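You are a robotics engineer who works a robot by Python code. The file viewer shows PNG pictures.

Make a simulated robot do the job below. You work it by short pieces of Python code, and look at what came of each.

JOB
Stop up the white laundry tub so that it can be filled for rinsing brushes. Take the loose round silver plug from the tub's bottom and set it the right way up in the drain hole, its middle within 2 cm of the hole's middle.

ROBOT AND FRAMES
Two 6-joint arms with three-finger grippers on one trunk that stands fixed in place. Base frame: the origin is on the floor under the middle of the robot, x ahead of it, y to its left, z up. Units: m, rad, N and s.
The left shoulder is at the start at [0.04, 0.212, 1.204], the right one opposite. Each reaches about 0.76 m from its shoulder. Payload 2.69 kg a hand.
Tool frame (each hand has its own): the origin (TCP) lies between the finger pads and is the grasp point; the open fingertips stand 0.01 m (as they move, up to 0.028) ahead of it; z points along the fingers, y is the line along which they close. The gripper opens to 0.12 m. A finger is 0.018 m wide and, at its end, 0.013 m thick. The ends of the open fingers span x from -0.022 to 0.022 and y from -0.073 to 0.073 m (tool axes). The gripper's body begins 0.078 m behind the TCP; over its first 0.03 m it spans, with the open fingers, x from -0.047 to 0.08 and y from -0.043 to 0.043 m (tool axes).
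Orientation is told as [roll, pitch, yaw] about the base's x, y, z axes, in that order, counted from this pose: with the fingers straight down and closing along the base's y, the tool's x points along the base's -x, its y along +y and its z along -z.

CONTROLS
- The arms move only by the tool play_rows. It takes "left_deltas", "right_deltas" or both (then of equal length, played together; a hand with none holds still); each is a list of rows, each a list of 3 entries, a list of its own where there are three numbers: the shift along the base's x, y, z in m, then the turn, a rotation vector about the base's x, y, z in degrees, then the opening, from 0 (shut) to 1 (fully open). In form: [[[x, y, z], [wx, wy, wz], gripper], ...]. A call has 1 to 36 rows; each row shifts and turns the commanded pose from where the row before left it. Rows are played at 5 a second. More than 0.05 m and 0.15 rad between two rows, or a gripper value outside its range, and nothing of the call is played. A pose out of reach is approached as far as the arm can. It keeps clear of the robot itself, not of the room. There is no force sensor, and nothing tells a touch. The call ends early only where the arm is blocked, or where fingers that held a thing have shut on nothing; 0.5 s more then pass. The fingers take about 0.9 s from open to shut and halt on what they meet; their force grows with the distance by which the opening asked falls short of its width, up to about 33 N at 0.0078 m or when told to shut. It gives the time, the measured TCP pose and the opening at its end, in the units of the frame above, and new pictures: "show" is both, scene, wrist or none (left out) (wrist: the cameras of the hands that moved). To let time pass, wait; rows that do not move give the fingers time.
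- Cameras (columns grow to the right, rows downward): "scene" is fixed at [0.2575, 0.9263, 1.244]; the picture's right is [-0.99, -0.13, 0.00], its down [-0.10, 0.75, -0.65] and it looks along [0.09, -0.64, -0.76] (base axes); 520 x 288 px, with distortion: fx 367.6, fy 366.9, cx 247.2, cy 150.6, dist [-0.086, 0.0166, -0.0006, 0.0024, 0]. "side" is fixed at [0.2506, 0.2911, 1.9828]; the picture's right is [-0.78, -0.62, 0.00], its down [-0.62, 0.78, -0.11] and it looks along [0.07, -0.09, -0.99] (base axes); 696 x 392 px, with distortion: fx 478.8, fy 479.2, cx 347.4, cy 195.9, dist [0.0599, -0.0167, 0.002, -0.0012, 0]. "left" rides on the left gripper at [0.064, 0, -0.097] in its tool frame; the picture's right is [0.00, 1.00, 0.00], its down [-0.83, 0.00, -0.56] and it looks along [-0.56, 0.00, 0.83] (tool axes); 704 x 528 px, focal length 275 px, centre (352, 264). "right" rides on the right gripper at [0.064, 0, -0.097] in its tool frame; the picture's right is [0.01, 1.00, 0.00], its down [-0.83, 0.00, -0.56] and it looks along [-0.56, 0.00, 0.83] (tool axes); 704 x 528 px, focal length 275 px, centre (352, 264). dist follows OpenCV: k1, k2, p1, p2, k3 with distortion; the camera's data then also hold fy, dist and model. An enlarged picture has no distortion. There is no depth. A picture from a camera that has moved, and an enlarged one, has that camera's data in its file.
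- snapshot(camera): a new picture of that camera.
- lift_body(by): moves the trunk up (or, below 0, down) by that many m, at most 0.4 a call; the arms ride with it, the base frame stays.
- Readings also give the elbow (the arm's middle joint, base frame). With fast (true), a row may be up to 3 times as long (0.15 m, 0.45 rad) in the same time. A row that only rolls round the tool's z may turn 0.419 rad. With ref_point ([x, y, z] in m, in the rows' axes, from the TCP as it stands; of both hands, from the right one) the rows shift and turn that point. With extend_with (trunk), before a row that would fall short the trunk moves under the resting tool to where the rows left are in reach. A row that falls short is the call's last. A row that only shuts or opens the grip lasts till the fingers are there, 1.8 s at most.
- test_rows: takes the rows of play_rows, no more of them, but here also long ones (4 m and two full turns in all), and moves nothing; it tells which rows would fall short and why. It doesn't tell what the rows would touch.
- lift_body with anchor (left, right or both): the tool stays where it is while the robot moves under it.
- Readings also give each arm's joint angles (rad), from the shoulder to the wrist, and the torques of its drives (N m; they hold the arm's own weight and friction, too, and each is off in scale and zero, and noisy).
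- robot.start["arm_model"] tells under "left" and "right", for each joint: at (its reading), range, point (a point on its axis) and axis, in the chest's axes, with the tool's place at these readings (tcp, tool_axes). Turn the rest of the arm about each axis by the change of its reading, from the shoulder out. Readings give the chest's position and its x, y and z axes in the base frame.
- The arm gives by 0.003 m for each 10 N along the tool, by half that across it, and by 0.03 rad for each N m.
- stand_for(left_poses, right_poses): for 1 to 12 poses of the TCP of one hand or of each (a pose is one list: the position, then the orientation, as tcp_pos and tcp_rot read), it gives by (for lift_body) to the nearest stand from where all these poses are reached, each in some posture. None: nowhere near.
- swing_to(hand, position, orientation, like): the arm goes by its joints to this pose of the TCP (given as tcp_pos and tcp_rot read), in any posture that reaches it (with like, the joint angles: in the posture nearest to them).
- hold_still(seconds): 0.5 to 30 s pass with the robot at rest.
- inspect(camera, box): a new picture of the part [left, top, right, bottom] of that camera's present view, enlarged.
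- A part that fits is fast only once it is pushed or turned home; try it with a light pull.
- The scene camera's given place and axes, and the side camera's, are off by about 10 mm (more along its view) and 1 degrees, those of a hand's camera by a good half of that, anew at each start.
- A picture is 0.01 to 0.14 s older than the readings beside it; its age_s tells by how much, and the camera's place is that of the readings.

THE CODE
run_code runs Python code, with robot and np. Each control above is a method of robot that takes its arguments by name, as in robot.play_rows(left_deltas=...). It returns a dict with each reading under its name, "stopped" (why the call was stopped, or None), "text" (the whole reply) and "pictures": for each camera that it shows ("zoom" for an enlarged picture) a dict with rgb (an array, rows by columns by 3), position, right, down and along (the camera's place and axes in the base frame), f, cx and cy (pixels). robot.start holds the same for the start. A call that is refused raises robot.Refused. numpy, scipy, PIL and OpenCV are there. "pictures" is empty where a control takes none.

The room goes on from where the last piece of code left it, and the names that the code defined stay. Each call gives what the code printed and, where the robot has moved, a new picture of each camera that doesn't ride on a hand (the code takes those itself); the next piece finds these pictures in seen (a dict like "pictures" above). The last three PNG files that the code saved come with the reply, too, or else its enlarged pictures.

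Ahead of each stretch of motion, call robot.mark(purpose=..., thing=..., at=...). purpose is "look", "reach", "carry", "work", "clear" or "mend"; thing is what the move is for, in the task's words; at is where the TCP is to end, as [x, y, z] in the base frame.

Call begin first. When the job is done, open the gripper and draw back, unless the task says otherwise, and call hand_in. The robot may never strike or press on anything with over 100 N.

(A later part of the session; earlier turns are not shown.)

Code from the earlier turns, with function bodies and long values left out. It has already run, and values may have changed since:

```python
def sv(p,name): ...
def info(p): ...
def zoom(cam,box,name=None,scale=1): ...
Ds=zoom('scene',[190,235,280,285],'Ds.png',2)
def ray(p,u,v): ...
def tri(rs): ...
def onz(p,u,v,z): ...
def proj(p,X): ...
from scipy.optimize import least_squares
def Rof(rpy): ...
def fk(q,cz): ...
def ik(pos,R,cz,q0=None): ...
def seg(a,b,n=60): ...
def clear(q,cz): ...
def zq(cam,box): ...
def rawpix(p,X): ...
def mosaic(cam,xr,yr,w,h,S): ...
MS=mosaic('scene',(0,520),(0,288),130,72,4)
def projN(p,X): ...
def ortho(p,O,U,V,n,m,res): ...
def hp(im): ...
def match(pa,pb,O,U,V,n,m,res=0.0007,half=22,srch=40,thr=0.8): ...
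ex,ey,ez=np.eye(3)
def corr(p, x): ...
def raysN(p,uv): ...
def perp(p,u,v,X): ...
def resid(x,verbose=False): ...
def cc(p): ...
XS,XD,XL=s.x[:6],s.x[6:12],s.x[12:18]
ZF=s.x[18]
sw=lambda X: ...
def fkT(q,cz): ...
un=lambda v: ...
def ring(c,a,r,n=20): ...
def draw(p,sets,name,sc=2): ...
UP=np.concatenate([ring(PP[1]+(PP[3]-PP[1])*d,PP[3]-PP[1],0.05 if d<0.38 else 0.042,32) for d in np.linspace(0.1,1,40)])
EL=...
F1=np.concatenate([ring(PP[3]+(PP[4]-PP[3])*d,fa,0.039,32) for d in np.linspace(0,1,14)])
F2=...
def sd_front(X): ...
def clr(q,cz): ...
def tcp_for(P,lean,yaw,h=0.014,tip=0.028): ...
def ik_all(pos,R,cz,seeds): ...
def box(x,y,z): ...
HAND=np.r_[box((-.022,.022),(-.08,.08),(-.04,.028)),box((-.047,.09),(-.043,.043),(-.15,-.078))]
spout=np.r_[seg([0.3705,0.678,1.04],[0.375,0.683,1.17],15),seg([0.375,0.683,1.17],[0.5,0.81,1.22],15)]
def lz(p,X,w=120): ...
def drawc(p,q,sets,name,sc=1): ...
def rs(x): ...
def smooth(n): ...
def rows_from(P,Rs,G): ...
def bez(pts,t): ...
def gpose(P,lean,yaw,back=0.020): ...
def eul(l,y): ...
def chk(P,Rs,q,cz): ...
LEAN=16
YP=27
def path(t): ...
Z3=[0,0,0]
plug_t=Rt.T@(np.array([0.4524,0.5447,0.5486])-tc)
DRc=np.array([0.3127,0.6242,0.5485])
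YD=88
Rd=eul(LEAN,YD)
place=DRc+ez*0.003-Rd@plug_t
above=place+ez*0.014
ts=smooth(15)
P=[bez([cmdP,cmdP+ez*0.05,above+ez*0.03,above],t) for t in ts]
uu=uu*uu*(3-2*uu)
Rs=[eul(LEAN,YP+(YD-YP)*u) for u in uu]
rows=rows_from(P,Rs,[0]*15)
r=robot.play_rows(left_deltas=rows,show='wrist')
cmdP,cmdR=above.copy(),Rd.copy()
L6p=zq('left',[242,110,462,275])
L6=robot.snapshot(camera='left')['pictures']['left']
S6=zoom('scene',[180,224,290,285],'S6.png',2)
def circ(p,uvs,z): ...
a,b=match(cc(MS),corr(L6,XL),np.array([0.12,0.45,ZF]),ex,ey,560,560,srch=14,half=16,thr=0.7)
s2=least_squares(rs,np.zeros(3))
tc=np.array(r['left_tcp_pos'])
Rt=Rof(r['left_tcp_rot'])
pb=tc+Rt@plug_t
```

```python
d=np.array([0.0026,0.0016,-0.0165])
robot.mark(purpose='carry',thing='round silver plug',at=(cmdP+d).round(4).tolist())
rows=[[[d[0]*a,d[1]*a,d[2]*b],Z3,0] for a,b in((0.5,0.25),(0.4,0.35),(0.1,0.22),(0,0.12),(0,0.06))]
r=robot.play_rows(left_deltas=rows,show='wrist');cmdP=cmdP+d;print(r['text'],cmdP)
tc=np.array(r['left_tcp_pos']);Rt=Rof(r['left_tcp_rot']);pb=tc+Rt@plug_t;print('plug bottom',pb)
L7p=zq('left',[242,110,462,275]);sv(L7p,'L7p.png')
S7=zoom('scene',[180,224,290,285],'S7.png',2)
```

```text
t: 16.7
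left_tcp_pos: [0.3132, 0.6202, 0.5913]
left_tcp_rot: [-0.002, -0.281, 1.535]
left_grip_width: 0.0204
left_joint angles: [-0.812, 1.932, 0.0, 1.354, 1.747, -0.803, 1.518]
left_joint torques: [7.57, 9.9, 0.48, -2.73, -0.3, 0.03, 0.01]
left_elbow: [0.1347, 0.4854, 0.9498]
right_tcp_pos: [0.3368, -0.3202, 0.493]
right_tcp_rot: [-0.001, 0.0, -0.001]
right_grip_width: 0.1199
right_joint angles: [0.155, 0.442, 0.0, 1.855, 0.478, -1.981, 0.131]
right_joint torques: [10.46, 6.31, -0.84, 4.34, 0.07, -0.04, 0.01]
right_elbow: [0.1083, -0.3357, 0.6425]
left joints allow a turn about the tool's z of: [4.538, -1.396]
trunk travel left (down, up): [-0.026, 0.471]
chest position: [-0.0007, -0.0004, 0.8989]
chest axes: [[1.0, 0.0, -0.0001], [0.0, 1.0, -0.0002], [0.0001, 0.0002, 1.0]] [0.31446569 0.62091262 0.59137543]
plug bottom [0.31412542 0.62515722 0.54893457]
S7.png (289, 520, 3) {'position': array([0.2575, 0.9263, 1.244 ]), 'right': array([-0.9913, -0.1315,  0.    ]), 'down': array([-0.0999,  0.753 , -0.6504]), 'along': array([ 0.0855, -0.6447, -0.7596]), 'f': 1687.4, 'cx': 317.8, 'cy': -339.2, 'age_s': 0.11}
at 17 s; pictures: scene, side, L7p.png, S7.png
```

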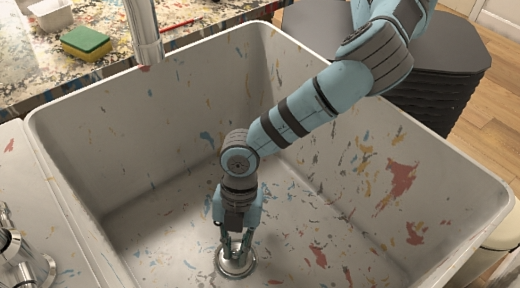

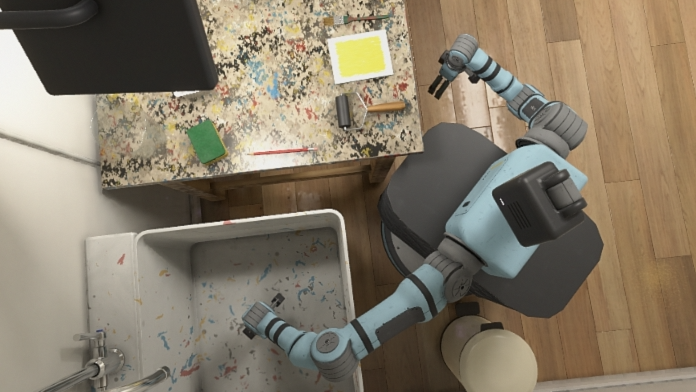

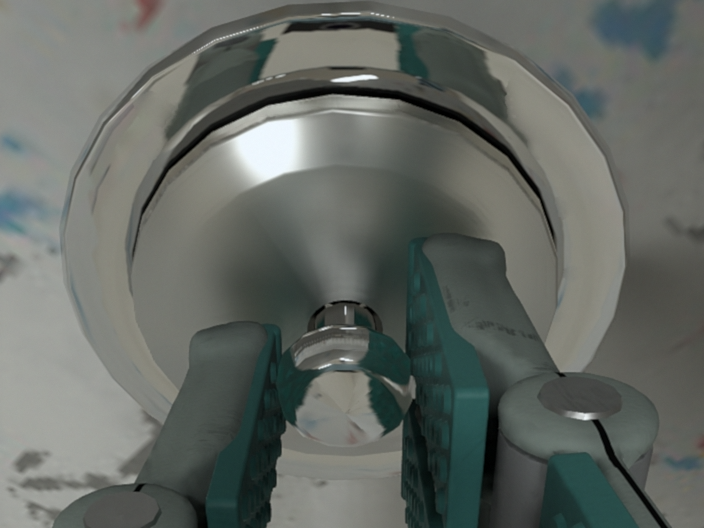

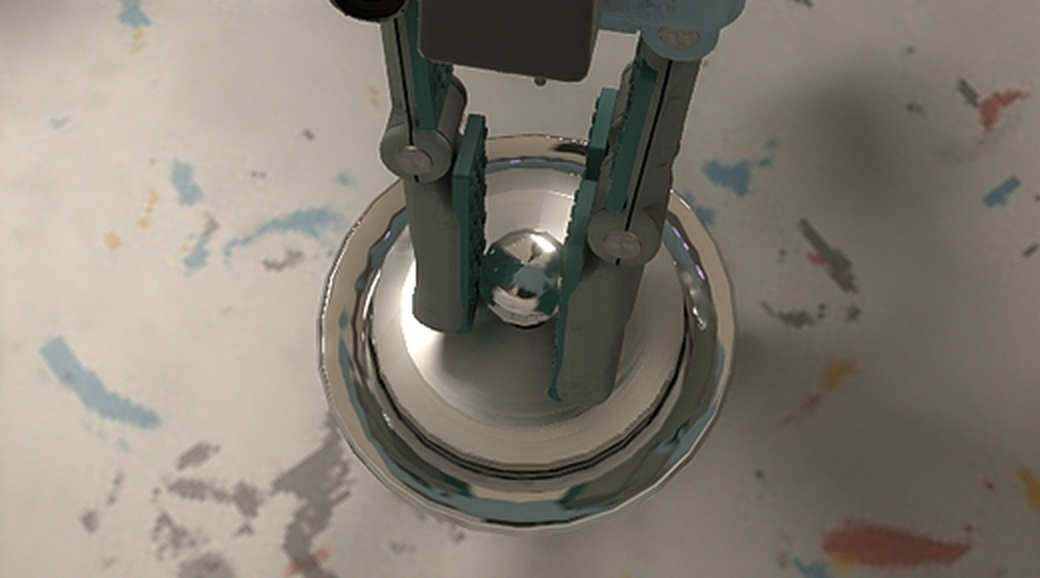

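```python
end=cmdP+np.array([0.01,-0.07,0.05])
P=[bez([cmdP,cmdP+ez*0.035,cmdP+np.array([0,-0.01,0.045]),end],t) for t in smooth(7)]
qe=chk(P,[cmdR]*8,np.array(r['left_joint angles']),0.8989)
ok=True;q=np.array(r['left_joint angles'])
for p in P:
    q,e=ik(p,cmdR,0.8989,q);ok&=(e<1e-3 and clr(q,0.8989)>0.025 and q[1]>1.75)
print(ok)
if ok:
    robot.mark(purpose='clear',thing='round silver plug',at=(end+ez*0.305).round(4).tolist())
    r=robot.play_rows(left_deltas=[[Z3,Z3,0.45]]+rows_from(P,[cmdR]*8,[0.5,0.6,0.7,0.85,1,1,1]),show='wrist');print(r['text']);cmdP=end
    S8=zoom('scene',[190,235,280,285],'S8.png',2)
    q=np.array(r['left_joint angles'])
    for cz in (0.9,1.0,1.1,1.204):
        _,tcx,R=fk(q,cz);T=fkT(q,cz);f=lambda X,i:X@T[i][0].T+T[i][1]
        X=np.r_[f(UP,1),f(EL,3),f(F1,3),f(F2,4),HAND@R.T+tcx]
        print(cz,'spout',np.linalg.norm(X[:,None]-spout[None],axis=2).min().round(3),'front',sd_front(X).min().round(3))
```

```text
[0.314 0.621 0.591] q [-0.84, 1.95, 0.0, 1.34, 1.78, -0.79, 1.5] e 0.0000 c 0.038 lowtip 0.5584
[0.314 0.621 0.597] q [-0.8, 1.94, 0.0, 1.35, 1.76, -0.81, 1.51] e 0.0000 c 0.039 lowtip 0.5640
[0.315 0.619 0.609] q [-0.72, 1.91, 0.0, 1.37, 1.71, -0.88, 1.51] e 0.0000 c 0.041 lowtip 0.5764
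[0.315 0.614 0.622] q [-0.63, 1.88, 0.0, 1.41, 1.65, -0.96, 1.54] e 0.0000 c 0.043 lowtip 0.5893
[0.317 0.601 0.632] q [-0.56, 1.86, 0.0, 1.48, 1.59, -1.03, 1.6] e 0.0000 c 0.044 lowtip 0.5989
[0.32  0.581 0.638] q [-0.52, 1.87, 0.0, 1.56, 1.55, -1.07, 1.68] e 0.0000 c 0.047 lowtip 0.6047
[0.323 0.56  0.64 ] q [-0.52, 1.9, 0.0, 1.64, 1.54, -1.07, 1.77] e 0.0000 c 0.053 lowtip 0.6075
[0.324 0.551 0.641] q [-0.52, 1.92, 0.0, 1.67, 1.54, -1.06, 1.81] e 0.0000 c 0.056 lowtip 0.6084
True
t: 19.3
left_tcp_pos: [0.3242, 0.5503, 0.644]
left_tcp_rot: [0.004, -0.283, 1.534]
left_grip_width: 0.1203
left_joint angles: [-0.499, 1.909, 0.0, 1.684, 1.529, -1.087, 1.817]
left_joint torques: [8.05, 10.56, 0.22, -1.52, -0.33, -0.17, 0.01]
left_elbow: [0.1111, 0.4878, 0.9738]
right_tcp_pos: [0.3369, -0.3201, 0.493]
right_tcp_rot: [-0.001, 0.0, -0.001]
right_grip_width: 0.1199
right_joint angles: [0.155, 0.442, 0.0, 1.855, 0.476, -1.981, 0.131]
right_joint torques: [9.98, 6.82, -0.94, 4.33, 0.16, 0.02, 0.02]
right_elbow: [0.1083, -0.3357, 0.6425]
left joints allow a turn about the tool's z of: [4.712, -1.047]
trunk travel left (down, up): [-0.026, 0.471]
chest position: [-0.0006, -0.0005, 0.8989]
chest axes: [[1.0, 0.0, -0.0002], [0.0, 1.0, -0.0001], [0.0002, 0.0001, 1.0]]
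S8.png (289, 520, 3) {'position': array([0.2575, 0.9263, 1.244 ]), 'right': array([-0.9913, -0.1315,  0.    ]), 'down': array([-0.0999,  0.753 , -0.6504]), 'along': array([ 0.0855, -0.6447, -0.7596]), 'f': 2053.0, 'cx': 330.0, 'cy': -474.8, 'age_s': 0.094}
0.9 spout 0.219 front 0.056
1.0 spout 0.173 front 0.101
1.1 spout 0.13 front 0.121
1.204 spout 0.105 front 0.169
at 19 s; pictures: scene, side, S8.png
```

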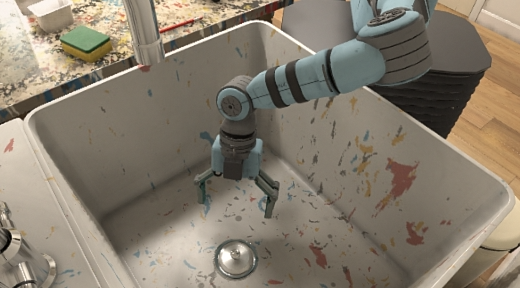

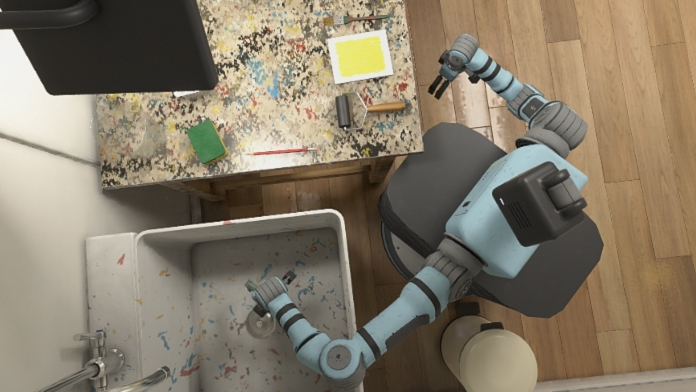

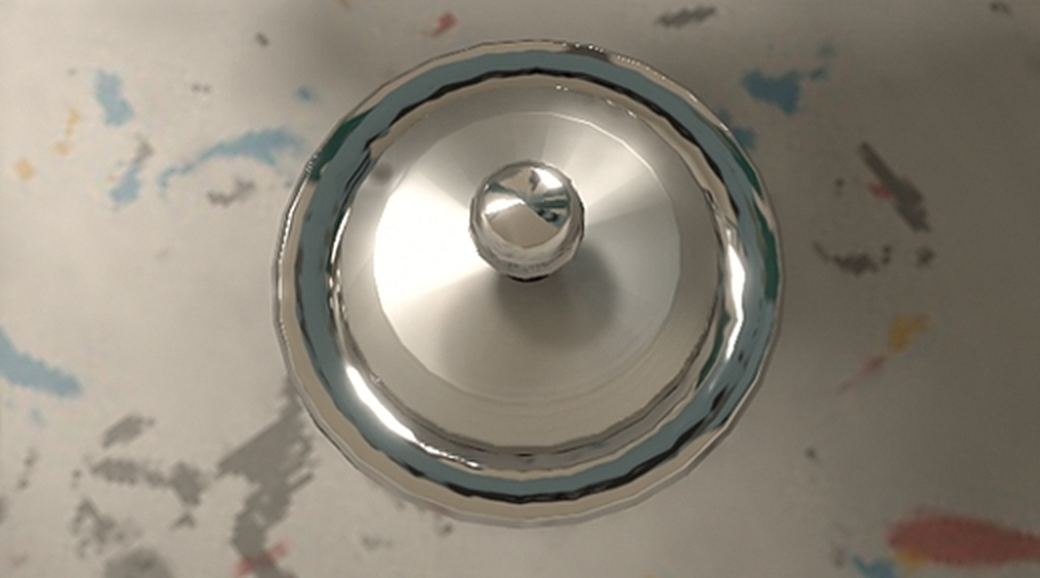

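```python
robot.mark(purpose='clear',thing='round silver plug',at=(cmdP+ez*0.28).round(4).tolist())
r=robot.lift_body(by=0.28);print(r['text'])
S9=zoom('scene',[190,235,280,285],'S9.png',2)
D9=zoom('side',[221,299,301,344],'D9.png')
print('plug',circ(cc(S9),np.array([(373,258),(680,260),(528,111),(528,400)])/2,ZF+0.007),'drain',circ(cc(Ds),np.array([(356,275),(702,278),(530,112),(530,441)])/2,ZF+0.001))
```

```text
t: 23.4
left_tcp_pos: [0.3235, 0.5519, 0.9239]
left_tcp_rot: [0.003, -0.277, 1.537]
left_grip_width: 0.1203
left_joint angles: [-0.499, 1.908, 0.0, 1.679, 1.534, -1.086, 1.808]
left_joint torques: [8.12, 10.21, 0.3, -1.46, -0.28, -0.2, 0.02]
left_elbow: [0.1101, 0.4907, 1.2506]
right_tcp_pos: [0.3369, -0.3206, 0.7714]
right_tcp_rot: [-0.001, 0.002, -0.001]
right_grip_width: 0.1199
right_joint angles: [0.154, 0.44, 0.0, 1.85, 0.475, -1.977, 0.127]
right_joint torques: [10.62, 6.84, -0.88, 4.41, 0.16, -0.12, 0.03]
right_elbow: [0.1063, -0.3378, 0.9208]
trunk travel left (down, up): [-0.306, 0.191]
chest position: [0.0008, 0.0002, 1.1775]
chest axes: [[1.0, 0.0, -0.0002], [0.0, 1.0, -0.0002], [0.0002, 0.0002, 1.0]]
S9.png (289, 520, 3) {'position': array([0.2575, 0.9263, 1.244 ]), 'right': array([-0.9913, -0.1315,  0.    ]), 'down': array([-0.0999,  0.753 , -0.6504]), 'along': array([ 0.0855, -0.6447, -0.7596]), 'f': 2053.0, 'cx': 330.0, 'cy': -474.8, 'age_s': 0.107}
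D9.png (390, 696, 3) {'position': array([0.2506, 0.2911, 1.9828]), 'right': array([-0.7813, -0.6242,  0.    ]), 'down': array([-0.6201,  0.7761, -0.1144]), 'along': array([ 0.0714, -0.0894, -0.9934]), 'f': 4173.8, 'cx': 1094.5, 'cy': -889.9, 'age_s': 0.098}
plug (array([0.3128, 0.6227]), 0.0271) drain (array([0.3123, 0.6237]), 0.0308)
at 23 s; pictures: scene, side, S9.png, D9.png
```

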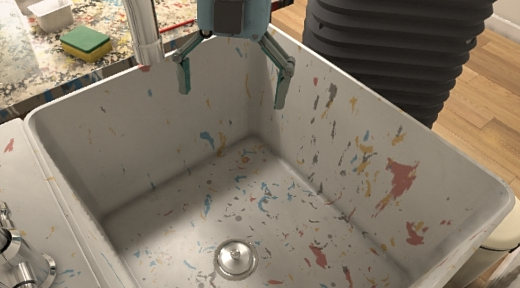

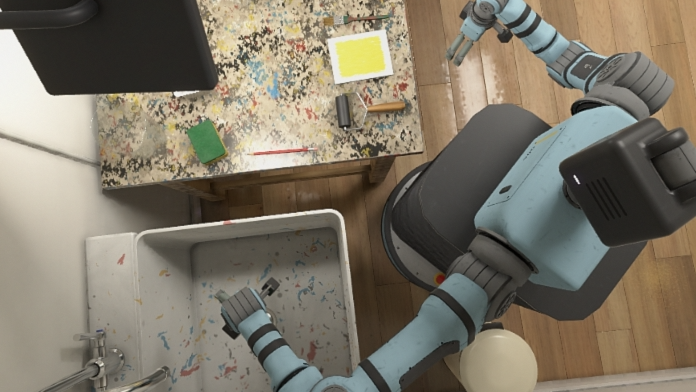

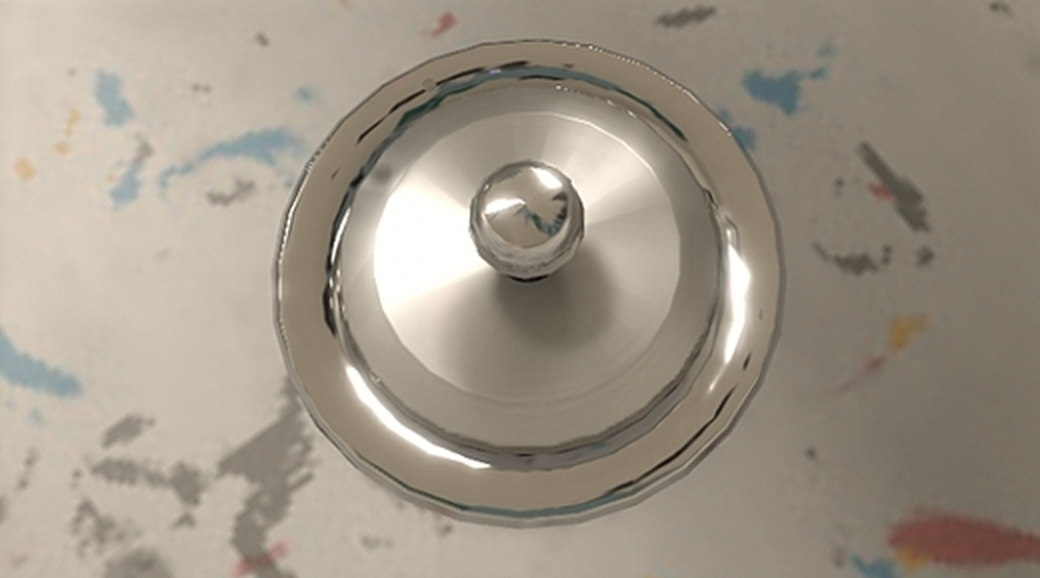

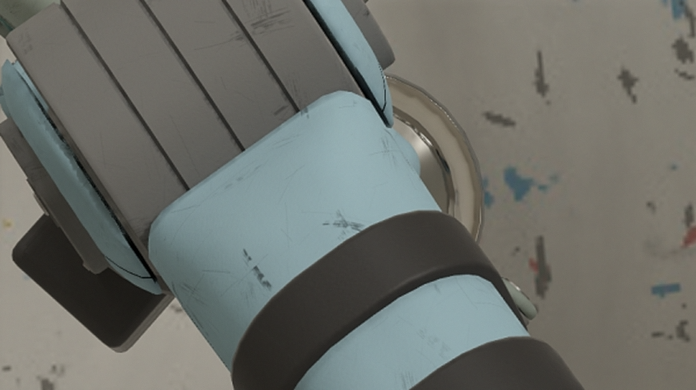

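Request:
hand_in()

```text
Handed in.
```

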